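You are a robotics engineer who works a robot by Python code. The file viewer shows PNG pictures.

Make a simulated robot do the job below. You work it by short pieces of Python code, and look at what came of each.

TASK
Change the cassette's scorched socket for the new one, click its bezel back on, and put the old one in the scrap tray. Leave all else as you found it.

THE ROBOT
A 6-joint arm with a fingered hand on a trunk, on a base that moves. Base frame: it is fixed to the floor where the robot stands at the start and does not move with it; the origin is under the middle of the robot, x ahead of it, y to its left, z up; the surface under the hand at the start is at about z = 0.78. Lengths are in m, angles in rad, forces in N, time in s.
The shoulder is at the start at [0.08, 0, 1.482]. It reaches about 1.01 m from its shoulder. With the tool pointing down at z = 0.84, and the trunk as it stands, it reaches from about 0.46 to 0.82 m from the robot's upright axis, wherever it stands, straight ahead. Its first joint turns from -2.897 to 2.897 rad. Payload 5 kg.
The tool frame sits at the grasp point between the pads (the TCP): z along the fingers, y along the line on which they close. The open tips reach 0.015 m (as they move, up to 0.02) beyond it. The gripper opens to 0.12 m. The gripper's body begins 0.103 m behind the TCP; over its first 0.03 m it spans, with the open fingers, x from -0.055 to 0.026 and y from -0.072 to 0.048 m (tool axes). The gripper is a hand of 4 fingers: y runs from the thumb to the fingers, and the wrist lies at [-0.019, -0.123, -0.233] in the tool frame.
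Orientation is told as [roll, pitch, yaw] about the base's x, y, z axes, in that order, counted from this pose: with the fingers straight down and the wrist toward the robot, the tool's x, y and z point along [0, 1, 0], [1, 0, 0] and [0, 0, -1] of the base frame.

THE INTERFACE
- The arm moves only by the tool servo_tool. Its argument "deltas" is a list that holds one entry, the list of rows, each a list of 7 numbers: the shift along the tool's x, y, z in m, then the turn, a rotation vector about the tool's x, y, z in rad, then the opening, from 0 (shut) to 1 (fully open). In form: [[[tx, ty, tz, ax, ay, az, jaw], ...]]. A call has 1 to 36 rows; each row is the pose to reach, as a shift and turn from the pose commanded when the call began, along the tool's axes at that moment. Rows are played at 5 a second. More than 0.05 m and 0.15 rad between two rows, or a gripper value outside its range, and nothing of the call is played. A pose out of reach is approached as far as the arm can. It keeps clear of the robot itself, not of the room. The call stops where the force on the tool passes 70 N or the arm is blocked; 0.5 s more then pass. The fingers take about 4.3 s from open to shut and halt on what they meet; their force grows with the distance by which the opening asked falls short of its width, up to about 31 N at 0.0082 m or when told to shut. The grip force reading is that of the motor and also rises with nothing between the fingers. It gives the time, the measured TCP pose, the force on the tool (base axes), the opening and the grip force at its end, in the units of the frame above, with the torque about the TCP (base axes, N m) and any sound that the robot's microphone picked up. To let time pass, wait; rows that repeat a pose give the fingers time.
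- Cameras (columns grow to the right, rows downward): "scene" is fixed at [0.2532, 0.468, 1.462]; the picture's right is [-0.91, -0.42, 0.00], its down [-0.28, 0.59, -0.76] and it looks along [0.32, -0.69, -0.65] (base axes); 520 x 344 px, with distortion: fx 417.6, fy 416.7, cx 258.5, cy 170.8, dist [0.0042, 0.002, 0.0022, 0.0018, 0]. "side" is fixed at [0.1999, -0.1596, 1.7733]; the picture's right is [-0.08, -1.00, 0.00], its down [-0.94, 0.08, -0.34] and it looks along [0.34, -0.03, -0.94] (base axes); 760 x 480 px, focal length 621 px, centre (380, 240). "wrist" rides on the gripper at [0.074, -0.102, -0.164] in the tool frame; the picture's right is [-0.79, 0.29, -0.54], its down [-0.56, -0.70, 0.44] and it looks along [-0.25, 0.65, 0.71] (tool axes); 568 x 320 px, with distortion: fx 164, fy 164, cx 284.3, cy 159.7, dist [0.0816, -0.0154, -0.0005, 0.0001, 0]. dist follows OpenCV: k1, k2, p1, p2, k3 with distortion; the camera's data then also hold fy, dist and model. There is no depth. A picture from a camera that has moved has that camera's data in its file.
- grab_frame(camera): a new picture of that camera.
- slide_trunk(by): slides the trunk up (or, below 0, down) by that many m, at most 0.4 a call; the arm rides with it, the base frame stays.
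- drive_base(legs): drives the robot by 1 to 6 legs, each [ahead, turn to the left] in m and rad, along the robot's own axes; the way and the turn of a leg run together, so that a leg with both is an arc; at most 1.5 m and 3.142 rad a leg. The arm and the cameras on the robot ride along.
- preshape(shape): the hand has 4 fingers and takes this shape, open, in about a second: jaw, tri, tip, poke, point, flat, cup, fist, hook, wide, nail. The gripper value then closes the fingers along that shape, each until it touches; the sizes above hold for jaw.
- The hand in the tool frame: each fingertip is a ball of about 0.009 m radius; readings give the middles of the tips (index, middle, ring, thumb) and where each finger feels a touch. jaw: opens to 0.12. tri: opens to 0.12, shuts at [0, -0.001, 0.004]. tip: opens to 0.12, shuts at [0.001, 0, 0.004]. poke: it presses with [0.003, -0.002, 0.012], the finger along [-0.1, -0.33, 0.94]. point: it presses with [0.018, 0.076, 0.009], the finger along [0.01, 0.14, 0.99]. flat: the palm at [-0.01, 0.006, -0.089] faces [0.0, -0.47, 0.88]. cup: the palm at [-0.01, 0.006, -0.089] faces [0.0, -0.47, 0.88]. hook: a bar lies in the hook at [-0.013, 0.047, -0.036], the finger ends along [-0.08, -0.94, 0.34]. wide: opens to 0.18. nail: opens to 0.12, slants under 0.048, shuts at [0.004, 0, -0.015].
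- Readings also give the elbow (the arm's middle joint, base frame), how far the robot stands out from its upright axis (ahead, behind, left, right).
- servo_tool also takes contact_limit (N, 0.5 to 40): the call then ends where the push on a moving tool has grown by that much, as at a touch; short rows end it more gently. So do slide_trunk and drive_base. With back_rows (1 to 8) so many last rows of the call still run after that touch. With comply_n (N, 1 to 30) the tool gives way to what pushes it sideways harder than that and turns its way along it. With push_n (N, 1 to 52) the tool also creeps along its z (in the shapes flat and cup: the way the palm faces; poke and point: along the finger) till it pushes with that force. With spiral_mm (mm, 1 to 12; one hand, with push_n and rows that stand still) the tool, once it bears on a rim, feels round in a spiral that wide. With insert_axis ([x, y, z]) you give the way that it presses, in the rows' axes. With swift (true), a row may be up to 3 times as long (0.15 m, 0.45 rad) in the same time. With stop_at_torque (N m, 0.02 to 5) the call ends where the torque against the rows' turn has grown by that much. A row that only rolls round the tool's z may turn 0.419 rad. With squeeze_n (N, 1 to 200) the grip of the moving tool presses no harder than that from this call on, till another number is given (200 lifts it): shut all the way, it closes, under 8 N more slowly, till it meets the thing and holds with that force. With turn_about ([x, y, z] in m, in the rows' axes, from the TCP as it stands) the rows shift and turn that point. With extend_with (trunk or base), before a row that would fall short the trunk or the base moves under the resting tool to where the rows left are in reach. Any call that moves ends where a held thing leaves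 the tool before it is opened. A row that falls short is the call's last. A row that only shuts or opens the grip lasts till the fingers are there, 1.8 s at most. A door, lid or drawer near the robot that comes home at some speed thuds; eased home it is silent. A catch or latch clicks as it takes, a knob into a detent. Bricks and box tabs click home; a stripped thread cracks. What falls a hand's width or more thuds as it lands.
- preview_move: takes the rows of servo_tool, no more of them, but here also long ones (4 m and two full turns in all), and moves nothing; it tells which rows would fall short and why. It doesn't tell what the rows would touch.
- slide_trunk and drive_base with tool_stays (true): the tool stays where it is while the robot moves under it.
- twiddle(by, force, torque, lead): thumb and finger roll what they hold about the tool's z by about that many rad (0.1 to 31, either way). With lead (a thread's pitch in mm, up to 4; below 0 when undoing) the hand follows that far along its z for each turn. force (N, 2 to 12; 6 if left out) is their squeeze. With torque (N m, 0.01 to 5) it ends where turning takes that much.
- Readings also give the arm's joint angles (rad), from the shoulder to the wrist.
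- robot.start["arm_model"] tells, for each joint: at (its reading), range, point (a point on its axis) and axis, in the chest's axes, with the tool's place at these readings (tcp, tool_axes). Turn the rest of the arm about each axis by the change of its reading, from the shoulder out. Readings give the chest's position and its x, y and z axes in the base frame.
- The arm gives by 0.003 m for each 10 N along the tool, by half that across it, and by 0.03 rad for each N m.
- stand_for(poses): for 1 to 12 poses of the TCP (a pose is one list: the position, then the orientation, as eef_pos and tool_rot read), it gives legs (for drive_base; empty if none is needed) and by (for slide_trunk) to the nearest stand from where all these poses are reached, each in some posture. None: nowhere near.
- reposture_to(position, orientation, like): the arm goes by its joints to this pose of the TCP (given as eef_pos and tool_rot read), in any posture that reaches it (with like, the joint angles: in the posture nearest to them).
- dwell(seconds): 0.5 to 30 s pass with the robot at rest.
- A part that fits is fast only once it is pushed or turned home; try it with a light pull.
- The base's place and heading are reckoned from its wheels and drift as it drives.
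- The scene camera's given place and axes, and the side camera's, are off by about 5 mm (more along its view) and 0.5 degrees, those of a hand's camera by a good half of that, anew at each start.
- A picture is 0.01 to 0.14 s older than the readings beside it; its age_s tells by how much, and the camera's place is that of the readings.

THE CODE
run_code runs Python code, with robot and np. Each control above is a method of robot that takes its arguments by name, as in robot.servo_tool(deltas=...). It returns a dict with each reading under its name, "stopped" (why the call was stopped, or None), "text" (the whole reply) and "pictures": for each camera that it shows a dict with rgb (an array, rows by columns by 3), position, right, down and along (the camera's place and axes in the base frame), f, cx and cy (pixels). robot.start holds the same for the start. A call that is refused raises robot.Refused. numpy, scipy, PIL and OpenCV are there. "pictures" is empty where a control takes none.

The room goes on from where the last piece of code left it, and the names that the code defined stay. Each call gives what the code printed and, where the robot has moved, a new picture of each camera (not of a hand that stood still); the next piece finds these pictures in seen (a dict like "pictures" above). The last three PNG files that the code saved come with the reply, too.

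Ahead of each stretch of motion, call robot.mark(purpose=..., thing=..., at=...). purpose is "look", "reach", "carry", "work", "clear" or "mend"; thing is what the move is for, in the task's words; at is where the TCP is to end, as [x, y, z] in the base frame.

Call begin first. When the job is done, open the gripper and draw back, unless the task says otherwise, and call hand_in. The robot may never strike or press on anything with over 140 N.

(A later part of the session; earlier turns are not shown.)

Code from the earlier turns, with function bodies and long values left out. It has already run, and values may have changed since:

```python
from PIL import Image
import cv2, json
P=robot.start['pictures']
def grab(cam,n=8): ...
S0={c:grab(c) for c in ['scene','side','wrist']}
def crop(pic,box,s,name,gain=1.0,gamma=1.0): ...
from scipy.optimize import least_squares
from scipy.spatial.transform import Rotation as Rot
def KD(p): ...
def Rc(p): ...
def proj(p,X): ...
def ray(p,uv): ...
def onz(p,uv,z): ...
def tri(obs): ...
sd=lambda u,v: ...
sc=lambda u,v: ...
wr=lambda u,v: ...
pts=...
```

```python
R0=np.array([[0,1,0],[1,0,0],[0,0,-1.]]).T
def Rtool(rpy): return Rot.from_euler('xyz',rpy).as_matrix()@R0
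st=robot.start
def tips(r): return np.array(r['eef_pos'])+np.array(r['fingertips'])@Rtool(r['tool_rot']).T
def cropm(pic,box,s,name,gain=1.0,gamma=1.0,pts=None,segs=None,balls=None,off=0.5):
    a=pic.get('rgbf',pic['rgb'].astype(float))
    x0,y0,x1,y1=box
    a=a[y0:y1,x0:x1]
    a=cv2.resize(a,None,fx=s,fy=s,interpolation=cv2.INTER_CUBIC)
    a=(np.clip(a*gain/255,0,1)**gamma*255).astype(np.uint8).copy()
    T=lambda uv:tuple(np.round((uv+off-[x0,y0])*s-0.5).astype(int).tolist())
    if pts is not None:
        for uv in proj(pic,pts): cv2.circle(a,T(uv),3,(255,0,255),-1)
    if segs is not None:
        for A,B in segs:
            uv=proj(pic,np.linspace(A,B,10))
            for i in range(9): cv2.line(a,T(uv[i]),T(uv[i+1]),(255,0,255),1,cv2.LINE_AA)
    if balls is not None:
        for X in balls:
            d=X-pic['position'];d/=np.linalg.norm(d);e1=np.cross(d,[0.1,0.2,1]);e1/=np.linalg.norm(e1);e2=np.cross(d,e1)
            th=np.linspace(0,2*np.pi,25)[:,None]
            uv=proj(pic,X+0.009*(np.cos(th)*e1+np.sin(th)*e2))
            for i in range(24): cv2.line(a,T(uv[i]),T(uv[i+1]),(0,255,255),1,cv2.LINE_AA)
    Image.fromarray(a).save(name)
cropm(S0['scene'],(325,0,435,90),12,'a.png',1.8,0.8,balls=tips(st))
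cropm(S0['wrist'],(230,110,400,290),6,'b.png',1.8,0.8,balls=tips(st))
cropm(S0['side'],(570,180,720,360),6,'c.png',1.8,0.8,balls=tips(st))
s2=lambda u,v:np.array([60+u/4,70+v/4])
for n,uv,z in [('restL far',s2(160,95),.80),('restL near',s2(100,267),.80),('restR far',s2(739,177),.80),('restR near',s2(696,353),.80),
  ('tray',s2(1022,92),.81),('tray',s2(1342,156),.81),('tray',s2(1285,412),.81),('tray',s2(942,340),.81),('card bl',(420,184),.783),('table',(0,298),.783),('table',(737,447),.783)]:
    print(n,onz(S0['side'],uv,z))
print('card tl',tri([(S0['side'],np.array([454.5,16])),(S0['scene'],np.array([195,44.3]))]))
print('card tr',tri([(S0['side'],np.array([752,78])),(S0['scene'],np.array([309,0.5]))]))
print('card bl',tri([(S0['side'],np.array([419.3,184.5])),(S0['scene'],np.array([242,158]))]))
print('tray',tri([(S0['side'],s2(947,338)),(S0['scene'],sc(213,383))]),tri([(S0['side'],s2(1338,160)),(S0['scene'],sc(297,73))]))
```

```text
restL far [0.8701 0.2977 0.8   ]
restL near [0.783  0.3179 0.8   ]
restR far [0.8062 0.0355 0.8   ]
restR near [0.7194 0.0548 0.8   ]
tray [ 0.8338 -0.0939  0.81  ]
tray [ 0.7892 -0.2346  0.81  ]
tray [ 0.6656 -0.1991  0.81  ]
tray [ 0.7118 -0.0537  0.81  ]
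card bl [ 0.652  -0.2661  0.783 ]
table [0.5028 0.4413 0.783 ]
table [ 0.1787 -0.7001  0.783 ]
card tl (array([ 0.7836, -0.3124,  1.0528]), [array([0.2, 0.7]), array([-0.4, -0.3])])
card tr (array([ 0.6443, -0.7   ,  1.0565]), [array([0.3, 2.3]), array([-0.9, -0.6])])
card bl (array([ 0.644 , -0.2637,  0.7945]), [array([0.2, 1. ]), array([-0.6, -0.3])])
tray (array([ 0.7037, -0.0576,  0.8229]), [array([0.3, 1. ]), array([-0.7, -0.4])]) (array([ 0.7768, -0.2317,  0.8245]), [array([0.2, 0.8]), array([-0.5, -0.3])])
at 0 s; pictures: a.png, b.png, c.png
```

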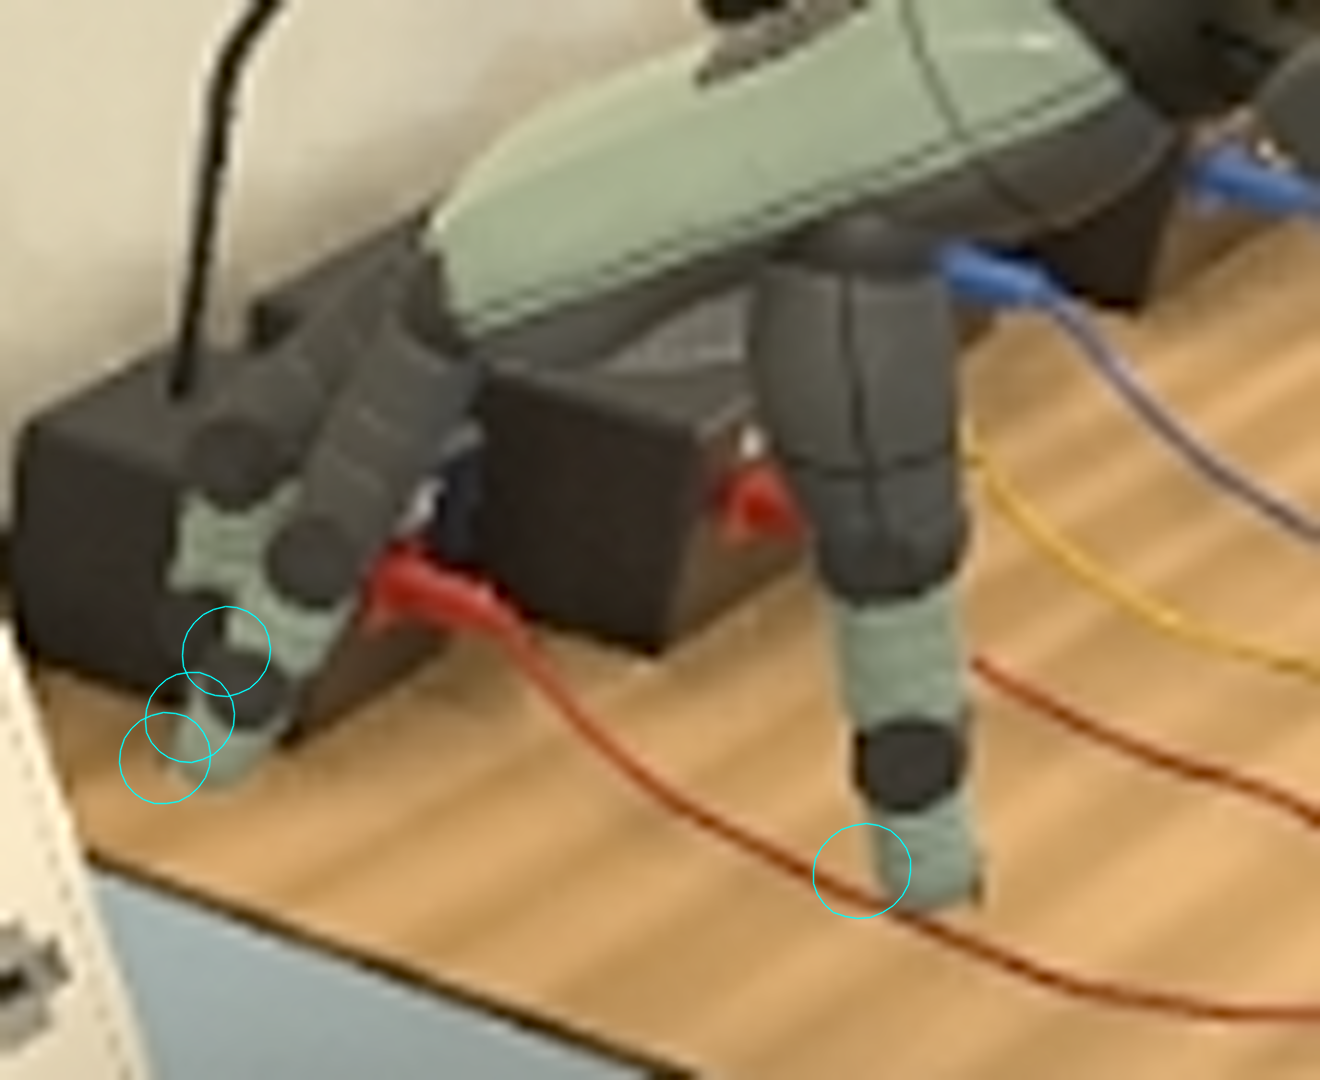

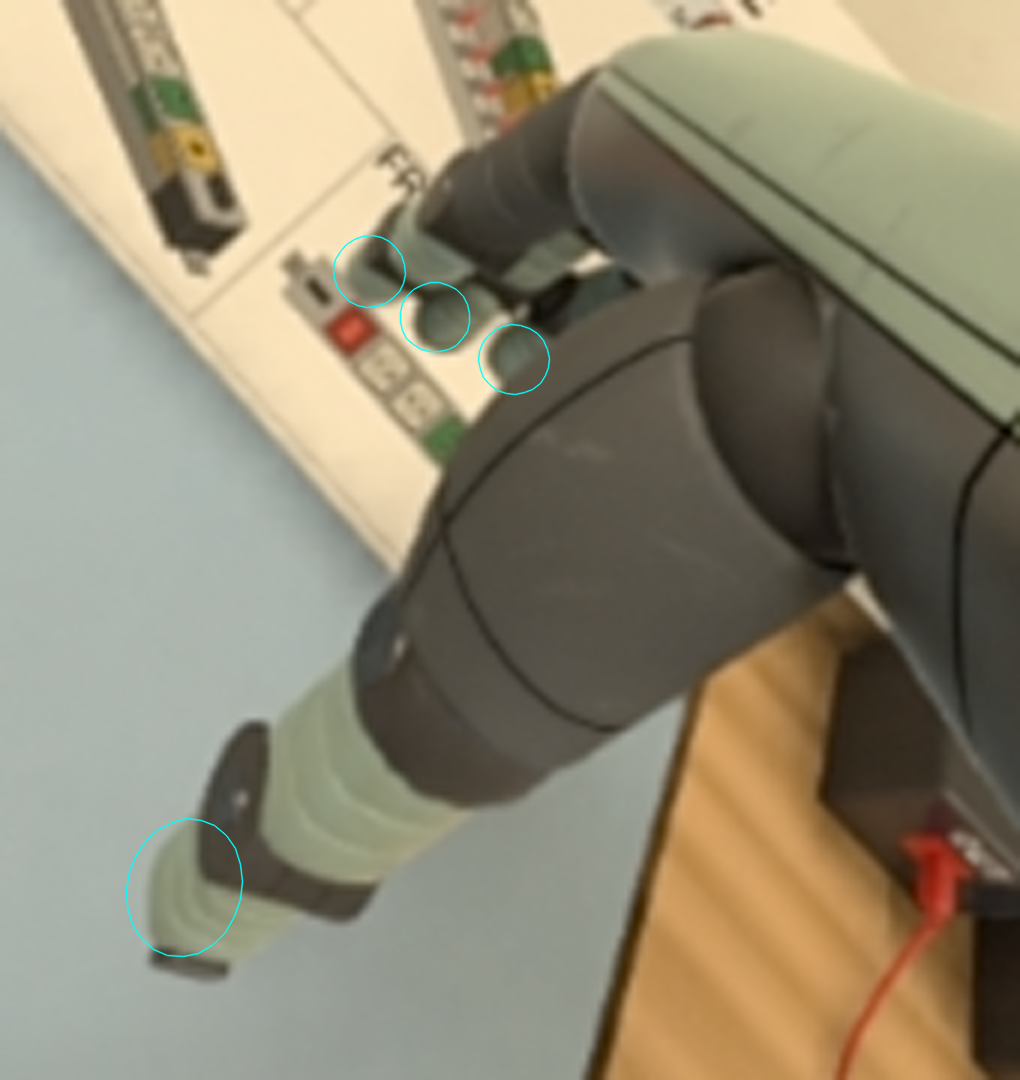

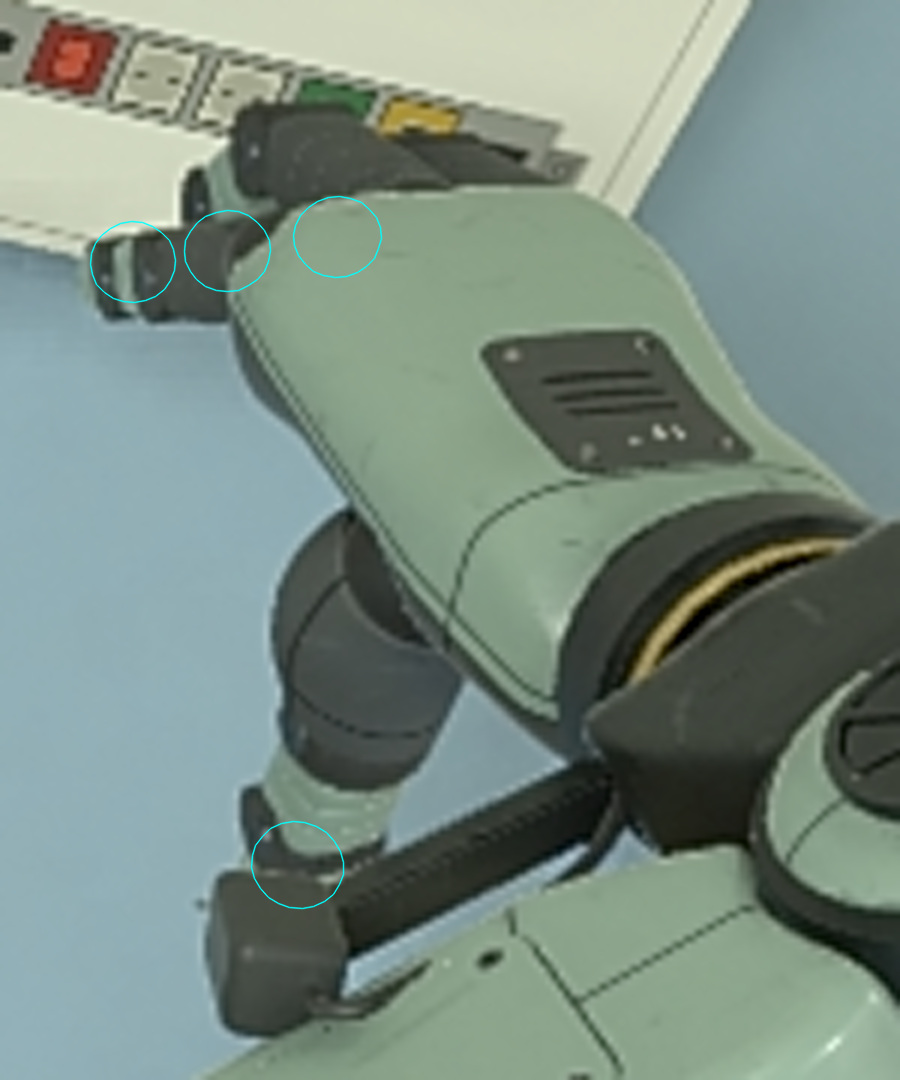

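```python
class C: pass
cmd=C(); cmd.p=np.array(st['eef_pos']); cmd.R=Rtool(st['tool_rot']); cmd.j=1.0
def rows_from(poses):
    rows=[]
    for p,R,j in poses:
        rows.append([*map(float,cmd.R.T@(p-cmd.p)),*map(float,Rot.from_matrix(cmd.R.T@R).as_rotvec()),float(np.clip(j,0,1))])
    return rows
def ease(t): return t*t*(3-2*t)
def bez(ctrl,t):
    c=[np.array(x,float) for x in ctrl]
    while len(c)>1: c=[(1-t)*a+t*b for a,b in zip(c[:-1],c[1:])]
    return c[0]
def path(p,rpy=None,j=None,n=8,via=(),R=None,lin=False,rot=(0,1),jr=(0,1)):
    R1=R if R is not None else (cmd.R if rpy is None else Rtool(rpy)); j1=cmd.j if j is None else j
    rv=Rot.from_matrix(cmd.R.T@R1).as_rotvec(); out=[]
    for i in range(1,n+1):
        s=i/n if lin else ease(i/n)
        sr=np.clip((s-rot[0])/(rot[1]-rot[0]),0,1); sj=np.clip((i/n-jr[0])/(jr[1]-jr[0]),0,1)
        out.append((bez([cmd.p,*via,p],s),cmd.R@Rot.from_rotvec(rv*sr).as_matrix(),cmd.j+(j1-cmd.j)*sj))
    return out
LOG=[]
def show(r):
    skip=('joint angles','elbow','trunk travel','robot x, y','stands out','chest axes')
    print('\n'.join(l for l in r['text'].split('\n') if not l.startswith(skip)))
def play(poses,quiet=False,**kw):
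    global last
    r=robot.servo_tool(deltas=[rows_from(poses)],**kw)
    cmd.p,cmd.R,cmd.j=np.array(poses[-1][0],float),poses[-1][1],poses[-1][2]
    if r['stopped'] or 'push_n' in kw or 'comply_n' in kw:
        cmd.p=np.array(r['eef_pos']); cmd.R=Rtool(r['tool_rot'])
    last=r; LOG.append(r)
    if not quiet: show(r); print('stopped:',r['stopped'],'cmd',cmd.p)
    return r
for tgt in [[0.548,-0.137,0.83],[0.79,0.175,0.805],[0.585,0.125,0.815],[0.745,-0.145,0.82]]:
    yaw=-0.8 if tgt[1]==0.125 else -0.28
    r=robot.preview_move(deltas=[rows_from(path(np.array(tgt),[0,0,yaw],n=12,via=[[0.5,-0.2,1.0]]))])
    print(tgt,r['text'])
print(robot.stand_for(poses=[[0.548,-0.137,0.83,0,0,-.28],[0.79,0.175,0.805,0,0,-.25],[0.585,0.125,0.815,0,0,-.8],[0.745,-0.145,0.82,0,0,-.28]])['text'])
```

```text
[0.548, -0.137, 0.83] every row is in reach
fingertips at the last pose, as now bent (base frame): [[0.615, -0.148, 0.825], [0.61, -0.169, 0.824], [0.604, -0.19, 0.829], [0.481, -0.118, 0.827]]
[0.79, 0.175, 0.805] would fall short: row 12 (row 12: the arm is stretched; short by 0.008 m and 0.0 rad; the last pose is in reach with the trunk moved by -0.15 m; with extend_with the robot looks for a place from which the rows are in reach)
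fingertips at the last pose, as now bent (base frame): [[0.857, 0.164, 0.8], [0.852, 0.143, 0.799], [0.846, 0.122, 0.804], [0.723, 0.195, 0.802]]
[0.585, 0.125, 0.815] every row is in reach
fingertips at the last pose, as now bent (base frame): [[0.637, 0.082, 0.81], [0.622, 0.066, 0.809], [0.607, 0.051, 0.814], [0.536, 0.175, 0.812]]
[0.745, -0.145, 0.82] every row is in reach
fingertips at the last pose, as now bent (base frame): [[0.812, -0.156, 0.815], [0.807, -0.177, 0.814], [0.801, -0.198, 0.819], [0.678, -0.126, 0.817]]
legs: [[0.075, 0.0]]
by: -0.2
at 0 s; pictures: scene, wrist, side
```

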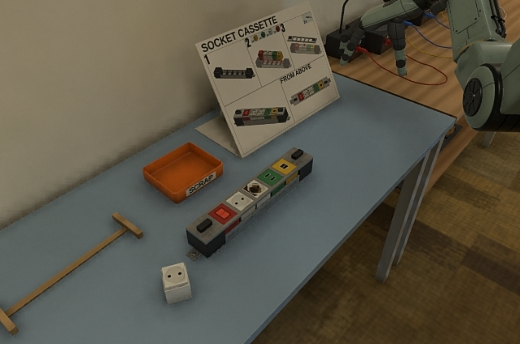

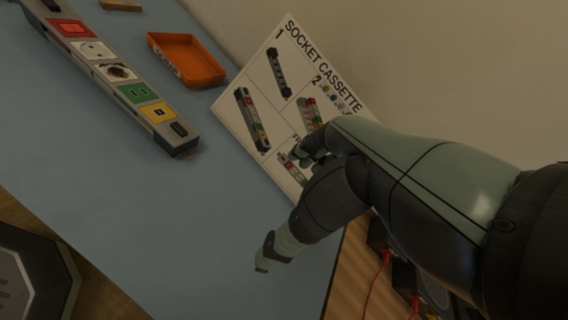

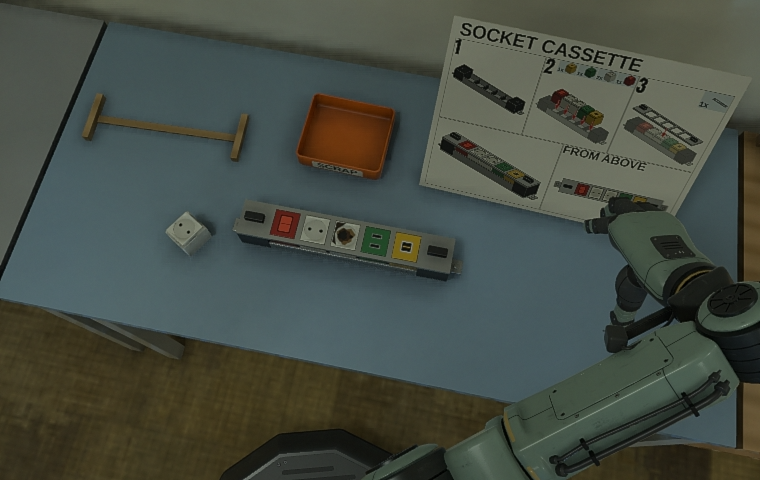

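```python
VIEWS=[dict(r=st,pics=S0)]
def snap(cams=('scene','side','wrist'),n=6):
    pics={c:grab(c,n) for c in cams}
    r=robot.grab_frame(camera='wrist')
    VIEWS.append(dict(r=last,pics=pics,g=r)); return pics
robot.mark(purpose='reach',thing="the cassette's bezel",at=[0.547,-0.135,0.885])
r=robot.preshape(shape='tri'); show(r)
r=robot.slide_trunk(by=-0.10); last=r; show(r)
cmd.p=np.array(r['eef_pos']); cmd.R=Rtool(r['tool_rot'])
S1=snap()
r=play(path(np.array([0.547,-0.135,0.885]),[0,0,-0.286],j=0.75,n=13,via=[[0.50,-0.22,0.94]]))
S2=snap()
for c in S2: print(c,S2[c]['position'],S2[c]['along'])
cropm(S2['wrist'],(100,0,420,320),4,'a.png',1.6,0.9,balls=tips(r))
```

```text
time_s: 0.9
eef_pos: [0.4088, -0.4729, 1.0056]
tool_rot: [0.0, 0.0, -0.001]
force: [0.0, 0.6, -0.1]
torque: [-0.02, 0.01, -0.02]
opening: 0.1184
finger_force: 0.2
shape: tri
fingertips: [[0.0111, 0.0678, 0.0041], [-0.0107, 0.0688, 0.0053], [-0.0326, -0.0082, -0.0629], [0.0002, -0.0702, 0.0022]]
chest position: [-0.0009, -0.0001, 1.4808]
time_s: 2.7
eef_pos: [0.4084, -0.4732, 0.9046]
tool_rot: [0.0, 0.0, -0.001]
force: [0.4, -0.4, 1.2]
torque: [0.01, -0.01, -0.04]
opening: 0.1184
finger_force: 0.0
shape: tri
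fingertips: [[0.0111, 0.0678, 0.0041], [-0.0107, 0.0688, 0.0053], [-0.0325, -0.0085, -0.0652], [0.0002, -0.0702, 0.0022]]
chest position: [-0.0006, 0.0003, 1.3811]
time_s: 5.8
eef_pos: [0.5463, -0.1365, 0.8856]
tool_rot: [-0.006, 0.0, -0.28]
force: [-0.4, 0.5, 0.2]
torque: [-0.02, 0.0, -0.01]
opening: 0.0901
finger_force: 0.1
shape: tri
fingertips: [[0.0113, 0.0544, 0.0049], [-0.0122, 0.054, 0.0049], [-0.0325, -0.0085, -0.0652], [-0.0004, -0.0552, 0.0035]]
joints allow a turn about the tool's z of: [1.396, -1.396]
chest position: [-0.0006, 0.0004, 1.3811]
stopped: None cmd [ 0.547 -0.135  0.885]
scene [0.2532 0.468  1.462 ] [ 0.3217 -0.6869 -0.6516]
side [ 0.1999 -0.1596  1.7733] [ 0.3363 -0.027  -0.9414]
wrist [ 0.4703 -0.0358  1.0478] [ 0.5564 -0.4269 -0.7128]
at 6 s; pictures: scene, wrist, side, a.png
```

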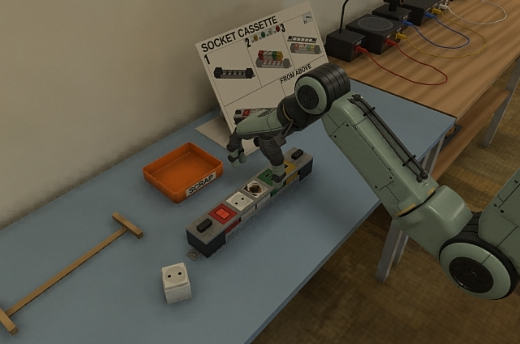

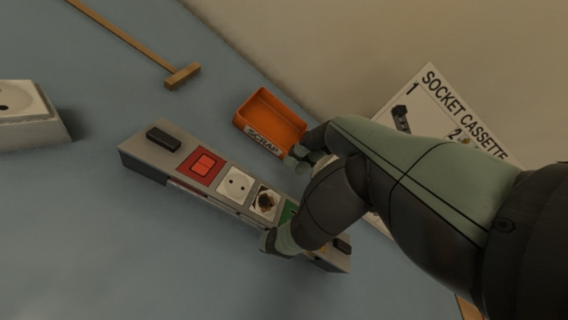

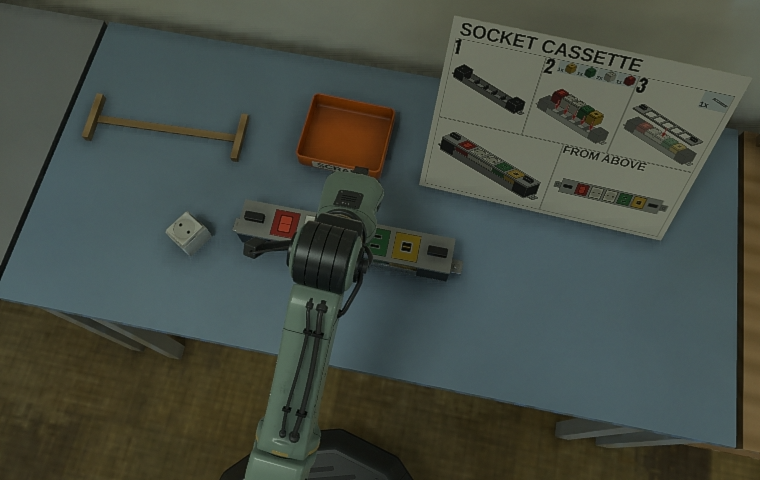

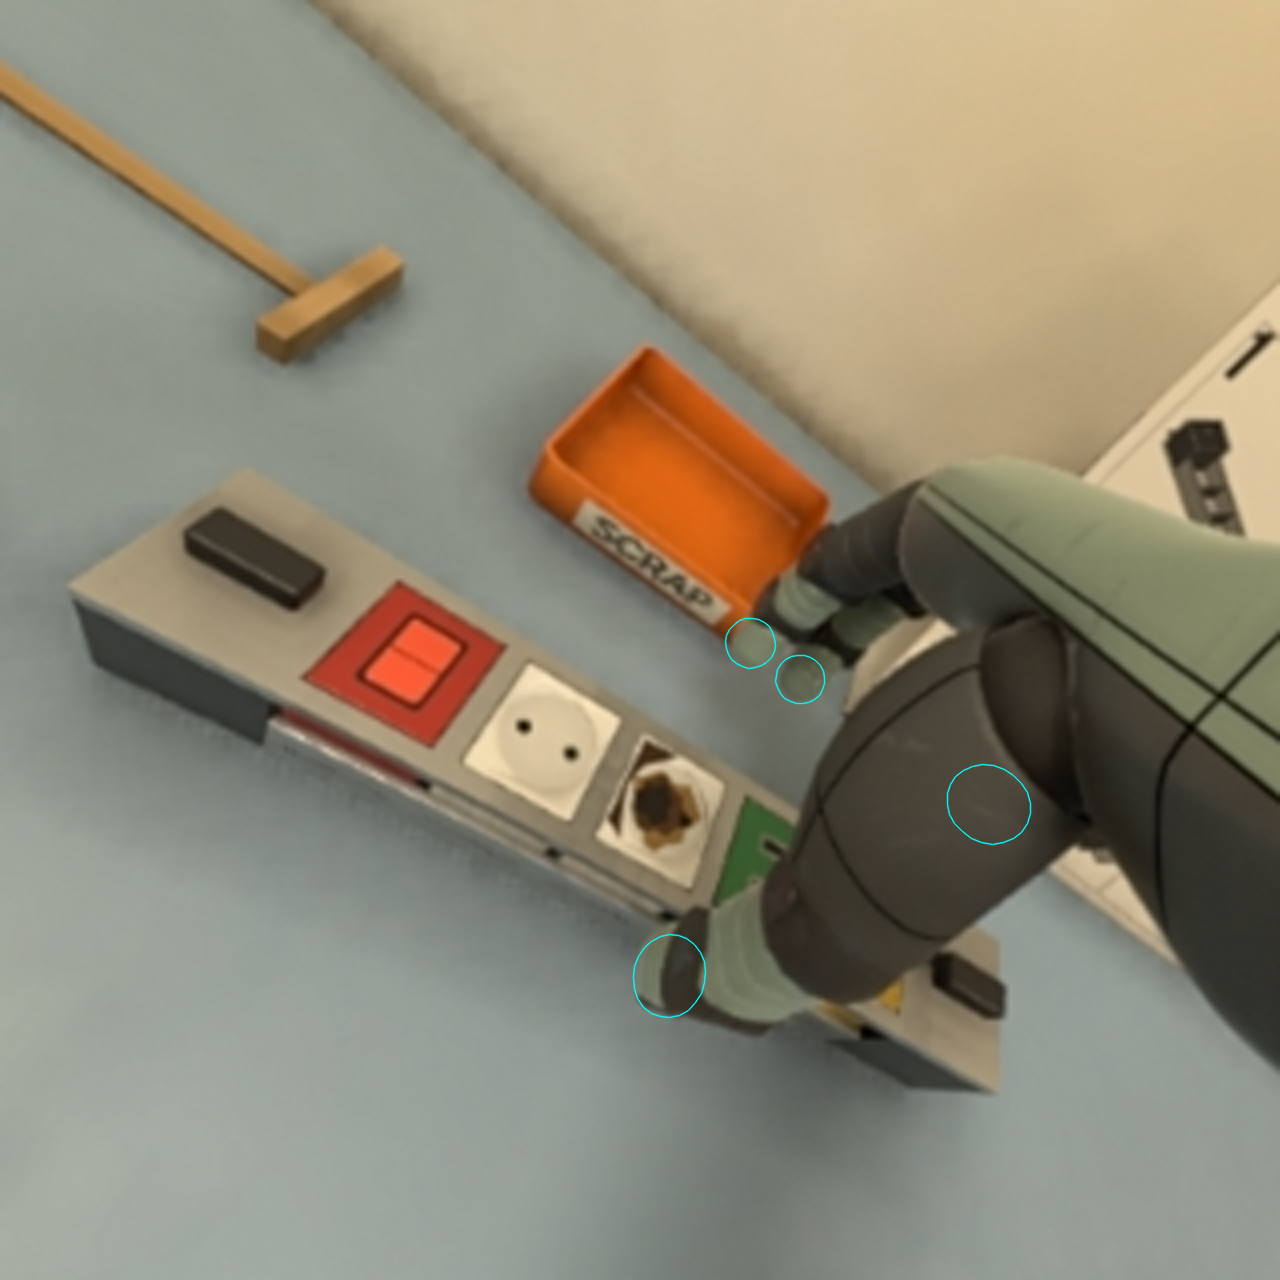

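```python
cropm(S1['wrist'],(0,0,260,170),6,'a.png',1.7,0.9)
cropm(S2['wrist'],(0,0,220,200),6,'b.png',1.7,0.9)
cropm(S0['scene'],(0,190,210,344),6,'c.png',1.5,0.9)
```

```text
at 6 s; pictures: a.png, b.png, c.png
```

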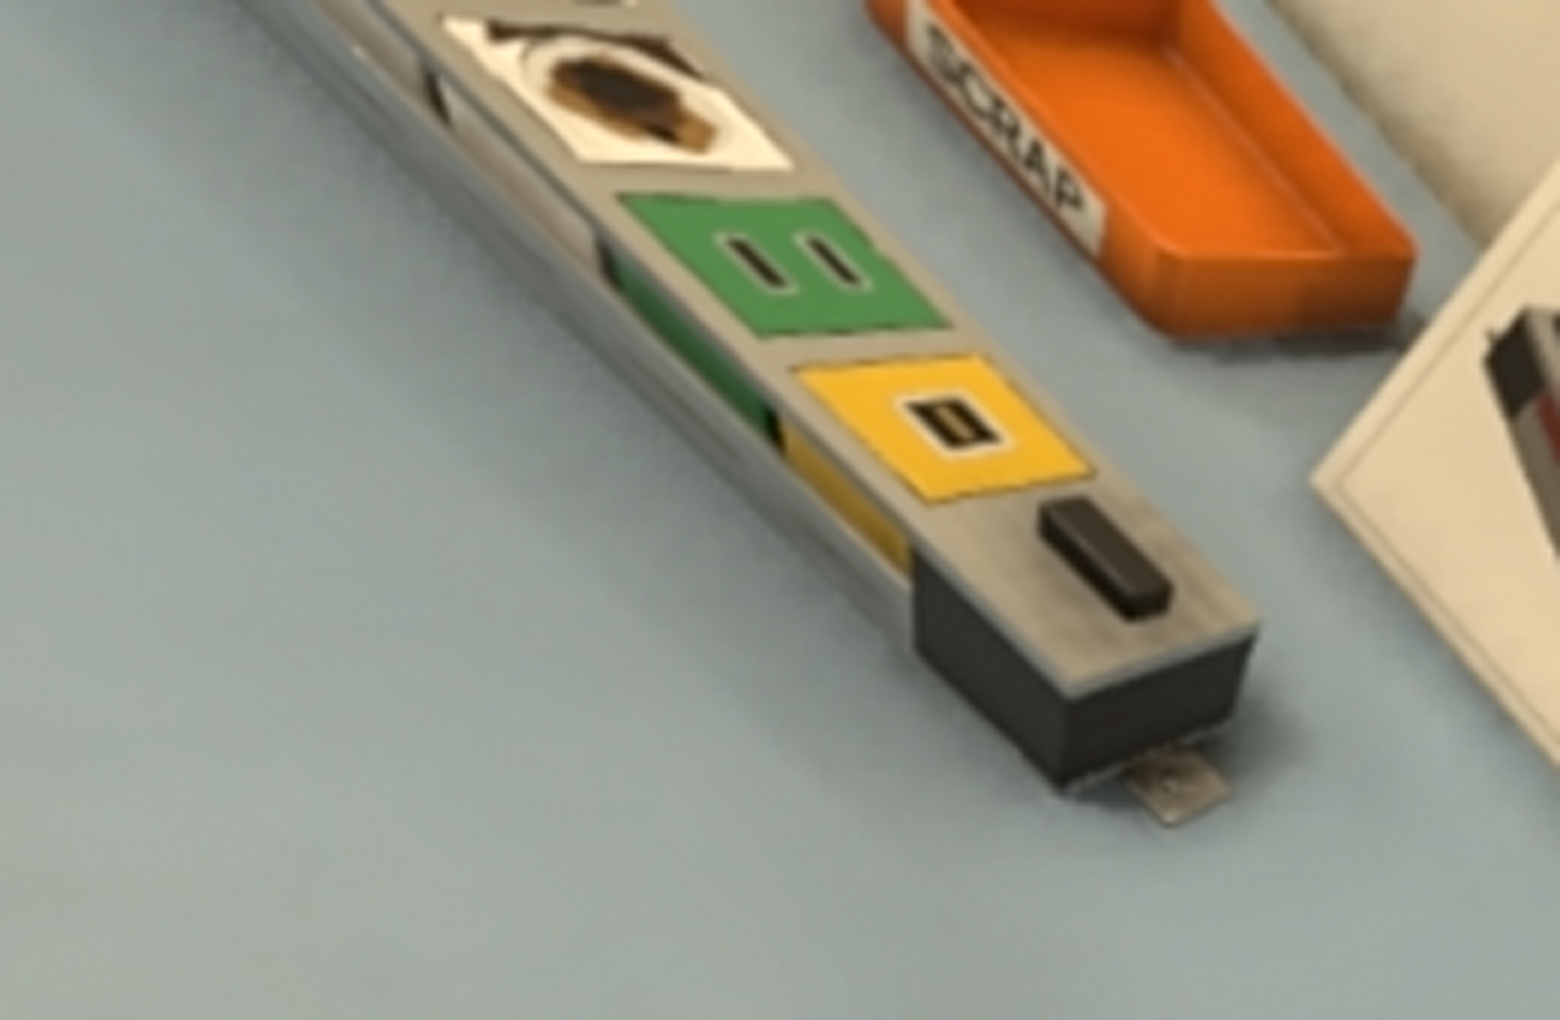

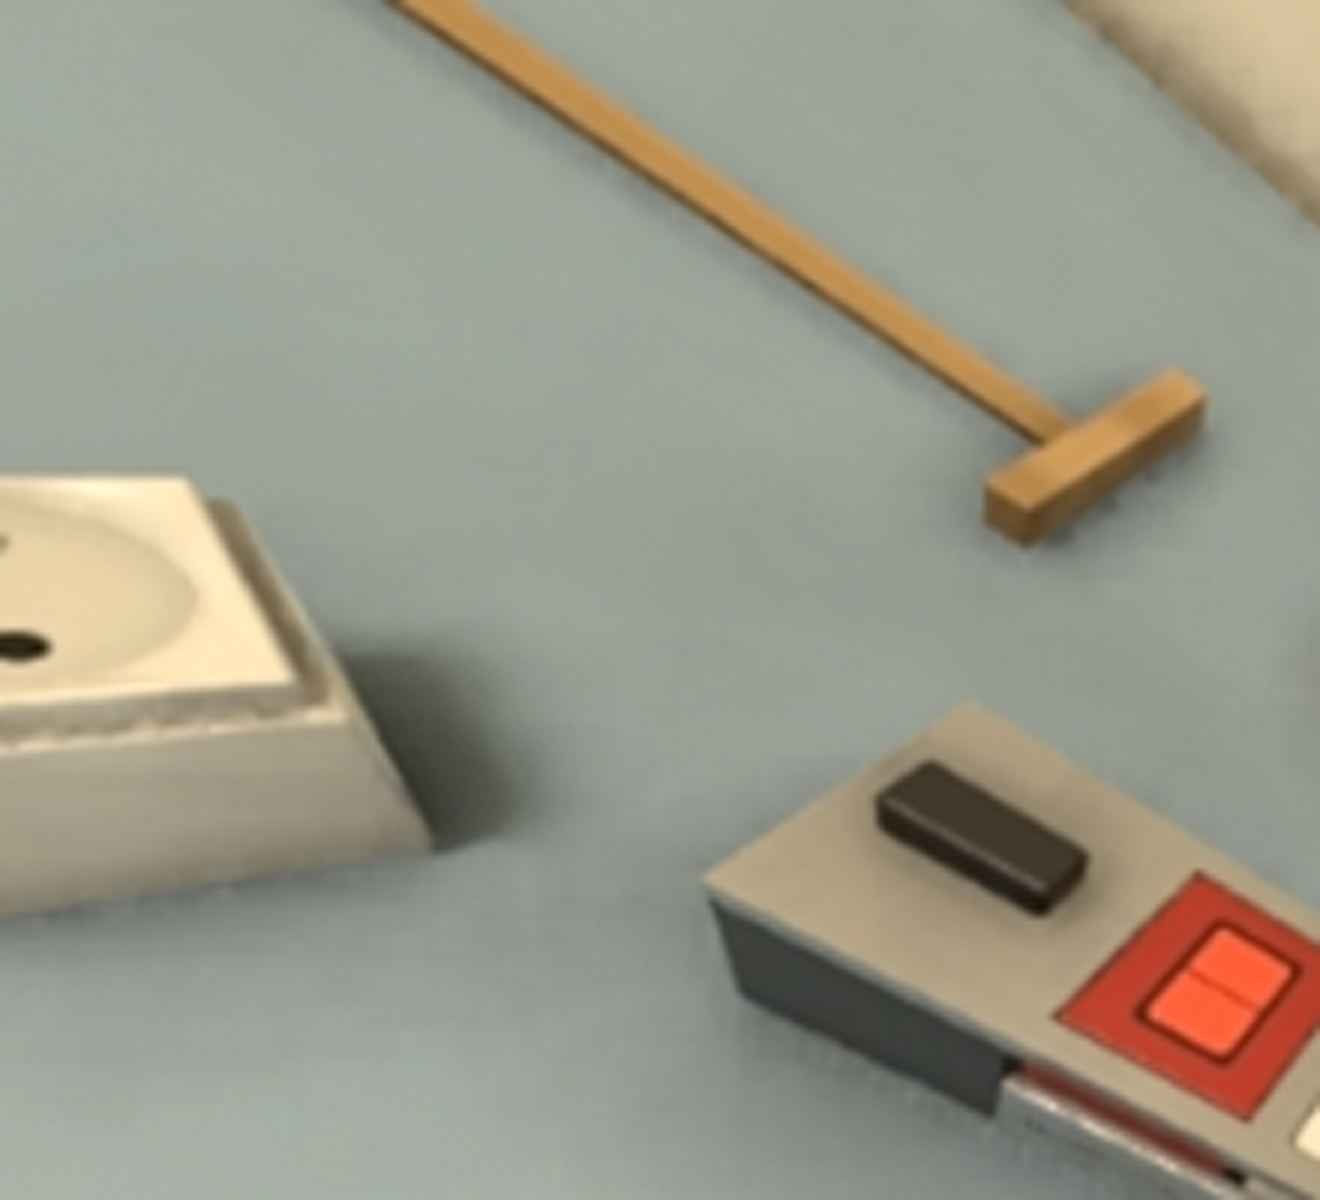

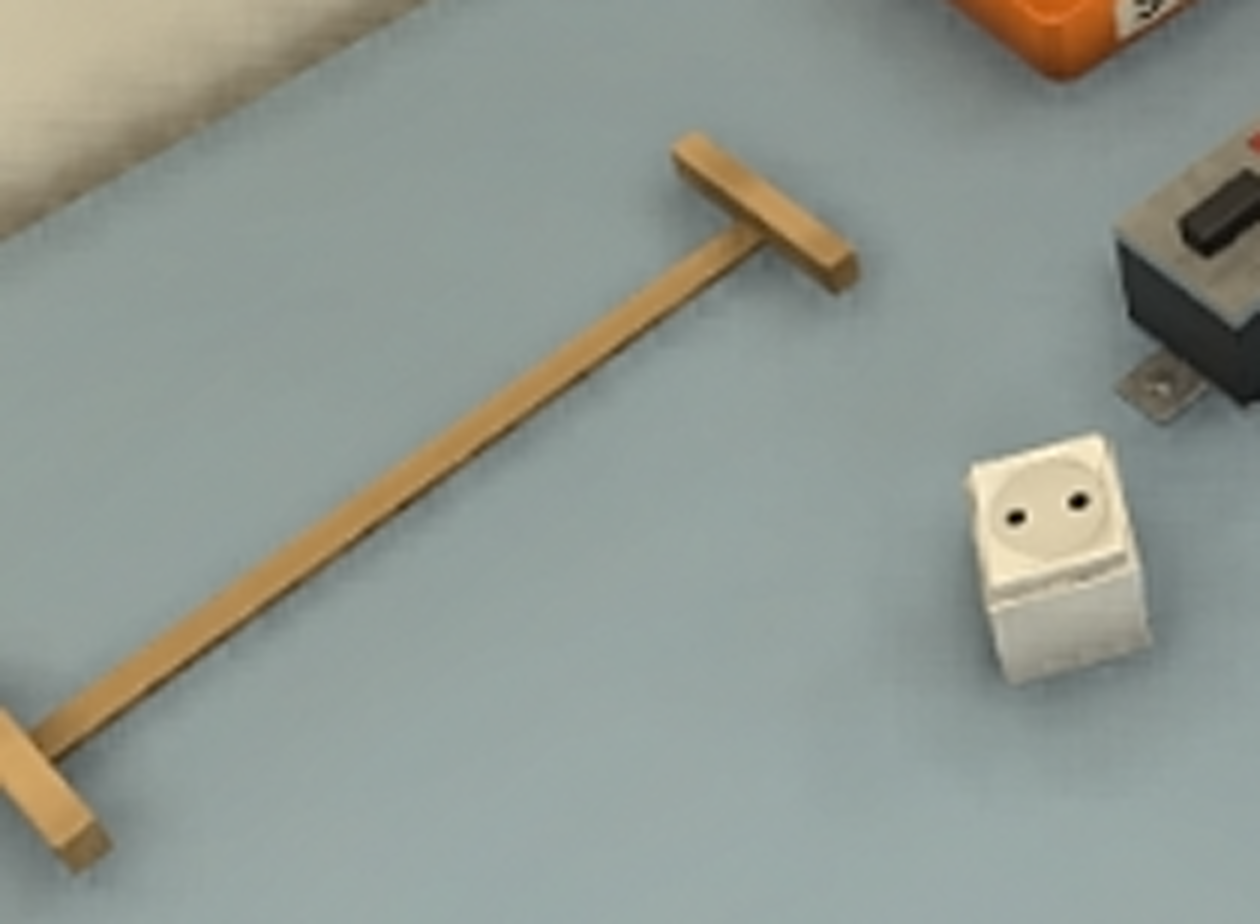

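```python
def cf(x0,y0,s): return lambda u,v:np.array([x0+u/s,y0+v/s])
OBS=[]  # (cam, pic, name, uv, sigma)
def add(cam,pic,f,d,sig=0.35):
    for k,v in d.items():
        if isinstance(v,list):
            for suf,uv in zip(['fl','fr','nr','nl'],v):
                if uv is not None: OBS.append((cam,pic,k+'_'+suf,f(*uv),sig))
        else: OBS.append((cam,pic,k,f(*v),sig))
add('wrist',S2['wrist'],cf(100,0,4),dict(bez=[(247,467),(999,939),(999,1093),(69,586)],m0=[(399,580),(506,647),(432,747),(303,678)],m1=[(530,662),(621,717),(569,821),(462,762)],m2=[(645,733),(724,782),(692,887),(596,835)],m3_fl=(747,796),hole1=(523,726),hole2=(571,753)))
add('wrist',S2['wrist'],cf(0,0,6),dict(restR=[(1176,368),(1207,393),(1026,508),(985,482)],restRb=(1026,548),new=[(186,477),(300,682),None,None],new2=(18,647),newb_fr=(436,848),news_fr=(345,717),capLb=(742,995)),0.5)
add('wrist',S1['wrist'],cf(0,0,6),dict(m2=[None,(797,170),(582,162),(440,15)],m3=[(833,198),(953,327),(757,337),(617,193)],m4=[(980,353),(1096,472),(928,503),(792,368)],bez=[None,(1261,622),(1070,686),None],usb1=(833,261),usb2=(757,263),yel=(952,422),cardbl=(1310,480),capRb=(1060,790)))
add('wrist',S0['wrist'],cf(0,0,6),dict(m0=[(488,118),(585,226),(385,225),(272,108)],m1=[(620,248),(715,349),(527,360),(417,251)],m2=[(740,376),(833,472),(668,493),(561,388)],m3=[(862,492),(955,588),(806,622),(698,517)],m4=[(977,610),(1068,699),(935,744),(832,648)],bez=[None,(1200,808),(1045,884),None],hole1=(545,281),hole2=(597,331),yel=(955,673),usb1=(860,548),usb2=(802,558),cardbl=(1258,652),capRb=(1037,948)))
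add('side',S0['side'],cf(150,170,5),dict(m0=[(633,195),(754,217),(722,345),(599,322)],m1=[(782,227),(903,248),(874,373),(751,351)],m2=[(932,254),(1051,275),(1026,402),(903,380)],m3=[(1082,281),(1205,303),(1178,433),(1055,411)],m4=[(1234,310),(1357,332),(1333,461),(1209,438)],bez=[(478,148),(1527,343),(1499,516),(432,310)],hole1=(797,294),hole2=(855,305),yel=(1282,385),usb1=(1134,331),usb2=(1124,380),cardbl=(1346,73),capRb=(1484,556),capLb=(462,360)))
add('side',S0['side'],cf(155,200,16),dict(new=[(503,188),(757,425),(438,722),(180,480)],new1=(410,398),new2=(535,514),newb_fr=(912,575),newb_nr=(575,905),news_fr=(822,455)))
add('side',S0['side'],cf(60,70,4),dict(restR=[(726,175),(752,178),(709,355),(683,351)],restRb=(712,367),restL=[(148,93),(172,96),(112,269),(88,265)],restLb=(124,284)),0.5)
add('scene',S0['scene'],cf(140,130,6),dict(m0=[(409,502),(494,438),(584,500),(500,567)],m1=[(516,427),(594,368),(680,424),(603,485)],m2=[(613,351),(687,298),(771,351),(700,408)],m3=[(704,282),(773,232),(860,284),(792,336)],m4=[(791,217),(855,172),(941,219),(877,268)],bez=[(275,590),(922,100),(1040,158),(395,678)],hole1=(578,440),hole2=(616,412),yel=(864,217),usb1=(763,272),usb2=(797,291),cardbl=(614,169),capLb=(406,768),capRb=(1031,250)))
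add('scene',S0['scene'],cf(150,235,14),dict(new=[(165,458),(467,378),(527,645),(212,742)],new1=(270,578),new2=(417,539)) if False else dict(new1=(270,578),new2=(417,539),new=[(165,458),(467,378),(527,645),(212,742)],newb_nr=(592,872),newb_nl=(255,972)))
add('scene',S0['scene'],cf(0,190,6),dict(restR=[(670,149),(695,130),(856,250),(833,269)],restRb=(860,276),restL=[None,None,(97,820),(58,848)],restLb=(113,848)),0.5)
add('side',S0['side'],cf(410,0,4),dict(cardtl=(178,63)),0.5); add('scene',S0['scene'],cf(190,0,7),dict(cardtl=(35,311)),0.5)
add('wrist',S0['wrist'],cf(0,0,1),dict(cardtl=(289,11.5)),1.0); add('wrist',S2['wrist'],cf(0,0,1),dict(cardtl=(430,61.5)),1.0)
FIX={}
t2=tips(VIEWS[2]['r']); FIX['ti2']=t2[0]; FIX['tm2']=t2[1]
add('wrist',S2['wrist'],cf(100,0,4),dict(ti2=(752,643),tm2=(801,680)),0.8)
def corr(pic,d):
    q=dict(pic); R=Rc(pic); R2=Rot.from_rotvec(d[3:6]).as_matrix()@R
    q['position']=pic['position']+R.T@d[:3]; q['right'],q['down'],q['along']=R2
    q['cx']=pic['cx']+d[6]; q['cy']=pic['cy']+d[6]
    return q
def frame(yaw): return np.array([[-np.sin(yaw),np.cos(yaw),0],[np.cos(yaw),np.sin(yaw),0],[0,0,1]])
SG=dict(fl=(1,1),fr=(-1,1),nr=(-1,-1),nl=(1,-1))
def model_pt(n,m):
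    c=m[:3];F=frame(m[3]);pitch,h,L,W=m[4:8]
    if n in FIX: return FIX[n]
    if n[0]=='m' and n[2]=='_': s=SG[n[3:]]; return c+np.array([(2-int(n[1]))*pitch+s[0]*h,s[1]*h,0])@F
    if n.startswith('bez_'): s=SG[n[4:]]; return c+np.array([s[0]*L,s[1]*W,m[8]])@F
    if n.startswith('new_'): s=SG[n[4:]]; return m[9:12]+np.array([s[0]*m[13],s[1]*m[13],0])@frame(m[12])
    return None
def BA(verbose=True):
    global CAL,M,PT
    m0=np.array([.547,-.135,.83,-.286,.05,.02,.175,.029,0,.585,.125,.825,-.8,.02])
    names=sorted({o[2] for o in OBS if model_pt(o[2],m0) is None})
    names=[n for n in names if sum(o[2]==n for o in OBS)>1]
    X0=[tri([(o[1],o[3]) for o in OBS if o[2]==n])[0] for n in names]
    groups={}
    for o in OBS:
        if o[2] in names or model_pt(o[2],m0) is not None: groups.setdefault(id(o[1]),[]).append(o)
    G=list(groups.values()); cams=['wrist','side','scene']; nm=len(m0)
    def unpack(x):
        cal={c:x[7*i:7*i+7] for i,c in enumerate(cams)}; m=x[21:21+nm]
        k=21+nm; pt=dict(zip(names,x[k:k+3*len(names)].reshape(-1,3))); jit=x[k+3*len(names):].reshape(-1,6)
        return cal,m,pt,jit
    def res(x,det=False):
        cal,m,pt,jit=unpack(x); out=[]
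        for g,jt in zip(G,jit):
            d=cal[g[0][0]]+np.r_[jt,0]*(g[0][0]=='wrist')
            q=corr(g[0][1],d); X=[pt[o[2]] if o[2] in pt else model_pt(o[2],m) for o in g]
            e=proj(q,X)-np.array([o[3] for o in g])
            if det: print(g[0][0],'rms',np.sqrt((e**2).mean()).round(2),[(o[2],ee.round(1)) for o,ee in zip(g,e) if abs(ee).max()>0.9])
            out.append((e/np.array([o[4] for o in g])[:,None]).ravel())
        for c in cams:
            k=0.55 if c=='wrist' else 1
            out.append((cal[c]-[0,0,0,0,0,0,0.25])/np.array([.004*k,.004*k,.007*k,.007*k,.007*k,.007*k,0.3]))
        out.append((jit/np.array([.0003]*3+[.0007]*3)).ravel())
        return np.concatenate(out)
    x0=np.r_[np.zeros(21),m0,np.ravel(X0),np.zeros(6*len(G))]
    s=least_squares(res,x0,loss='soft_l1',f_scale=2,x_scale='jac')
    CAL,M,PT,_=unpack(s.x); sig=np.sqrt(np.diag(np.linalg.inv(s.jac.T@s.jac)))
    if verbose:
        res(s.x,True); print(CAL); print('M',M); print('sig',sig[21:21+nm]); print('sigw',sig[:7])
        for n in names: print(n,PT[n],'cass',frame(M[3])@(PT[n]-M[:3]))
BA()
```

```text
wrist rms 0.54 [('m0_fl', array([-1.1,  0.3])), ('m0_nr', array([ 1.2, -0.5])), ('m0_nl', array([ 0.1, -1.2])), ('m1_fr', array([0.7, 1.2])), ('m1_nr', array([ 1.2, -0.1])), ('m1_nl', array([-0.4, -1.1])), ('m2_fr', array([1.1, 1.3]))]
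wrist rms 0.58 [('m2_nr', array([1.3, 0.2])), ('m3_fl', array([-1.9, -0.2])), ('m3_nr', array([1.4, 0.3])), ('m4_fl', array([-1.3, -0.1]))]
wrist rms 0.79 [('m0_fl', array([-2.7, -0.2])), ('m0_nr', array([1.7, 0.1])), ('m1_fl', array([-3. , -0.3])), ('m1_nr', array([1.8, 0.6])), ('m2_fl', array([-1.6, -0.7])), ('m2_nr', array([1.6, 0.6])), ('m3_fl', array([-1.4,  0.2])), ('m3_nr', array([0.9, 0.3]))]
side rms 0.5 [('m0_fl', array([-0.6,  0.9])), ('m0_fr', array([0.2, 1.2])), ('m2_fr', array([0.8, 0.9])), ('m3_fr', array([0.3, 1. ])), ('m3_nl', array([-0.5, -1.3])), ('m4_fr', array([0.4, 1. ])), ('new_nr', array([ 1.5, -0.1])), ('new_nl', array([ 0.4, -1. ]))]
scene rms 0.34 []
{'wrist': array([-0.0011, -0.0008, -0.0053,  0.0032,  0.0003, -0.0065,  0.1356]), 'side': array([ 0.0003, -0.0048, -0.0023,  0.0023, -0.004 , -0.0011,  0.2452]), 'scene': array([-0.0032, -0.0035,  0.0055,  0.0027,  0.0027,  0.0042,  0.2341])}
M [ 0.5501 -0.1359  0.8349 -0.2794  0.0502  0.0211  0.1753  0.0293 -0.001   0.5863  0.1247  0.8292 -0.813   0.0207]
sig [0.0017 0.0015 0.002  0.0017 0.0001 0.0001 0.0004 0.0002 0.0003 0.0017 0.0019 0.0022 0.0084 0.0002]
sigw [0.001  0.001  0.0031 0.0021 0.0018 0.0014 0.2606]
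capLb [0.5706 0.0403 0.786 ] cass [ 0.1751 -0.0289 -0.0489]
capRb [ 0.4741 -0.2968  0.7867] cass [-0.1756 -0.0287 -0.0482]
cardbl [ 0.6518 -0.2693  0.7869] cass [-0.1002  0.1345 -0.0479]
cardtl [ 0.7942 -0.3182  1.047 ] cass [-0.1079  0.2849  0.2121]
hole1 [ 0.5665 -0.0782  0.8336] cass [ 0.06   -0.0001 -0.0013]
hole2 [ 0.5613 -0.0967  0.8336] cass [ 0.0408 -0.0001 -0.0013]
new1 [0.5925 0.1316 0.829 ] cass [ 0.2689 -0.033  -0.0058]
new2 [0.5786 0.1186 0.829 ] cass [ 0.2525 -0.0429 -0.0059]
newb_fr [0.5875 0.093  0.7798] cass [ 0.2303 -0.0272 -0.0551]
newb_nr [0.5527 0.1272 0.7826] cass [ 0.2536 -0.0701 -0.0522]
news_fr [0.5838 0.0901 0.827 ] cass [ 0.2266 -0.03   -0.0079]
restL_nl [0.79   0.3207 0.7963] cass [ 0.505   0.1046 -0.0385]
restL_nr [0.7872 0.31   0.7961] cass [ 0.494   0.1049 -0.0387]
restLb [0.7874 0.3108 0.7819] cass [ 0.4949  0.1049 -0.053 ]
restR_fl [0.813  0.0369 0.7969] cass [ 0.2386  0.205  -0.0379]
restR_fr [0.8105 0.0259 0.7969] cass [ 0.2274  0.2056 -0.038 ]
restR_nl [0.725  0.0573 0.7973] cass [ 0.234   0.1149 -0.0376]
restR_nr [0.7227 0.0468 0.7972] cass [ 0.2232  0.1155 -0.0377]
restRb [0.7242 0.047  0.7819] cass [ 0.2239  0.1169 -0.0529]
usb1 [ 0.5447 -0.1861  0.8353] cass [-0.0497  0.0086  0.0004]
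usb2 [ 0.5285 -0.1816  0.8353] cass [-0.0498 -0.0082  0.0005]
yel [ 0.5224 -0.232   0.8355] cass [-0.0999 -0.0002  0.0006]
at 6 s; pictures: none, as the robot has not moved
```

```python
def model_pt(n,m):
    c=m[:3];F=frame(m[3]);pitch,h,L,W=m[4:8]
    if n in FIX: return FIX[n]
    if n[0]=='m' and n[2]=='_': s=SG[n[3:]]; return c+np.array([(2-int(n[1]))*pitch+s[0]*h,s[1]*m[13],0])@F
    if n.startswith('bez_'): s=SG[n[4:]]; return c+np.array([s[0]*L,s[1]*W,m[8]])@F
    if n.startswith('new_'): s=SG[n[4:]]; return m[9:12]+np.array([s[0]*h,s[1]*m[13],0])@frame(m[12])
    return None
BA()
```

```text
wrist rms 0.26 []
wrist rms 0.24 []
wrist rms 0.4 [('m0_fl', array([-1.4,  0.3])), ('m1_fl', array([-1.7,  0.1]))]
side rms 0.21 []
scene rms 0.24 [('bez_fl', array([-0.2, -0.9]))]
{'wrist': array([-0.0015, -0.0006, -0.0038,  0.0013, -0.0021, -0.0056,  0.169 ]), 'side': array([-0.0007, -0.0015, -0.0005, -0.002 , -0.0055,  0.001 ,  0.2351]), 'scene': array([ 0.0008, -0.0028,  0.0072,  0.0019,  0.0079,  0.0038,  0.2797])}
M [ 0.5515 -0.1366  0.8339 -0.2777  0.0501  0.02    0.1751  0.0293 -0.0009  0.5863  0.1242  0.8289 -0.8104  0.0222]
sig [0.0016 0.0015 0.0019 0.0017 0.0001 0.0001 0.0004 0.0002 0.0003 0.0016 0.0018 0.002  0.0063 0.0001]
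sigw [0.001  0.001  0.003  0.002  0.0017 0.0014 0.2537]
capLb [0.5717 0.0394 0.7848] cass [ 0.1748 -0.0288 -0.0491]
capRb [ 0.4757 -0.2974  0.7856] cass [-0.1754 -0.0288 -0.0482]
cardbl [ 0.6537 -0.2697  0.7861] cass [-0.1     0.1348 -0.0477]
cardtl [ 0.7951 -0.318   1.0468] cass [-0.1076  0.284   0.213 ]
hole1 [ 0.5677 -0.0789  0.8327] cass [ 0.0599 -0.0003 -0.0012]
hole2 [ 0.5625 -0.0973  0.8327] cass [ 0.0408 -0.0002 -0.0011]
new1 [0.5932 0.1308 0.828 ] cass [ 0.2686 -0.0332 -0.0059]
new2 [0.5795 0.1177 0.8276] cass [ 0.2522 -0.0428 -0.0062]
newb_fr [0.589  0.0924 0.7776] cass [ 0.2305 -0.0267 -0.0563]
newb_nr [0.5535 0.1262 0.7814] cass [ 0.2533 -0.0701 -0.0525]
news_fr [0.5851 0.0896 0.825 ] cass [ 0.2267 -0.0296 -0.0088]
restL_nl [0.791  0.3204 0.7948] cass [ 0.5052  0.105  -0.0391]
restL_nr [0.7882 0.3097 0.7946] cass [ 0.4941  0.1053 -0.0393]
restLb [0.7886 0.3106 0.7802] cass [ 0.495   0.1054 -0.0536]
restR_fl [0.8146 0.0365 0.7959] cass [ 0.2386  0.2056 -0.038 ]
restR_fr [0.8121 0.0255 0.7958] cass [ 0.2273  0.2062 -0.038 ]
restR_nl [0.7264 0.0567 0.7961] cass [ 0.2338  0.1152 -0.0377]
restR_nr [0.7241 0.0461 0.7961] cass [ 0.2231  0.1159 -0.0378]
restRb [0.7257 0.0464 0.7808] cass [ 0.2237  0.1173 -0.0531]
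usb1 [ 0.5459 -0.1866  0.8344] cass [-0.0496  0.0084  0.0006]
usb2 [ 0.5298 -0.1821  0.8344] cass [-0.0497 -0.0084  0.0006]
yel [ 0.5238 -0.2324  0.8346] cass [-0.0998 -0.0004  0.0007]
at 6 s; pictures: none, as the robot has not moved
```

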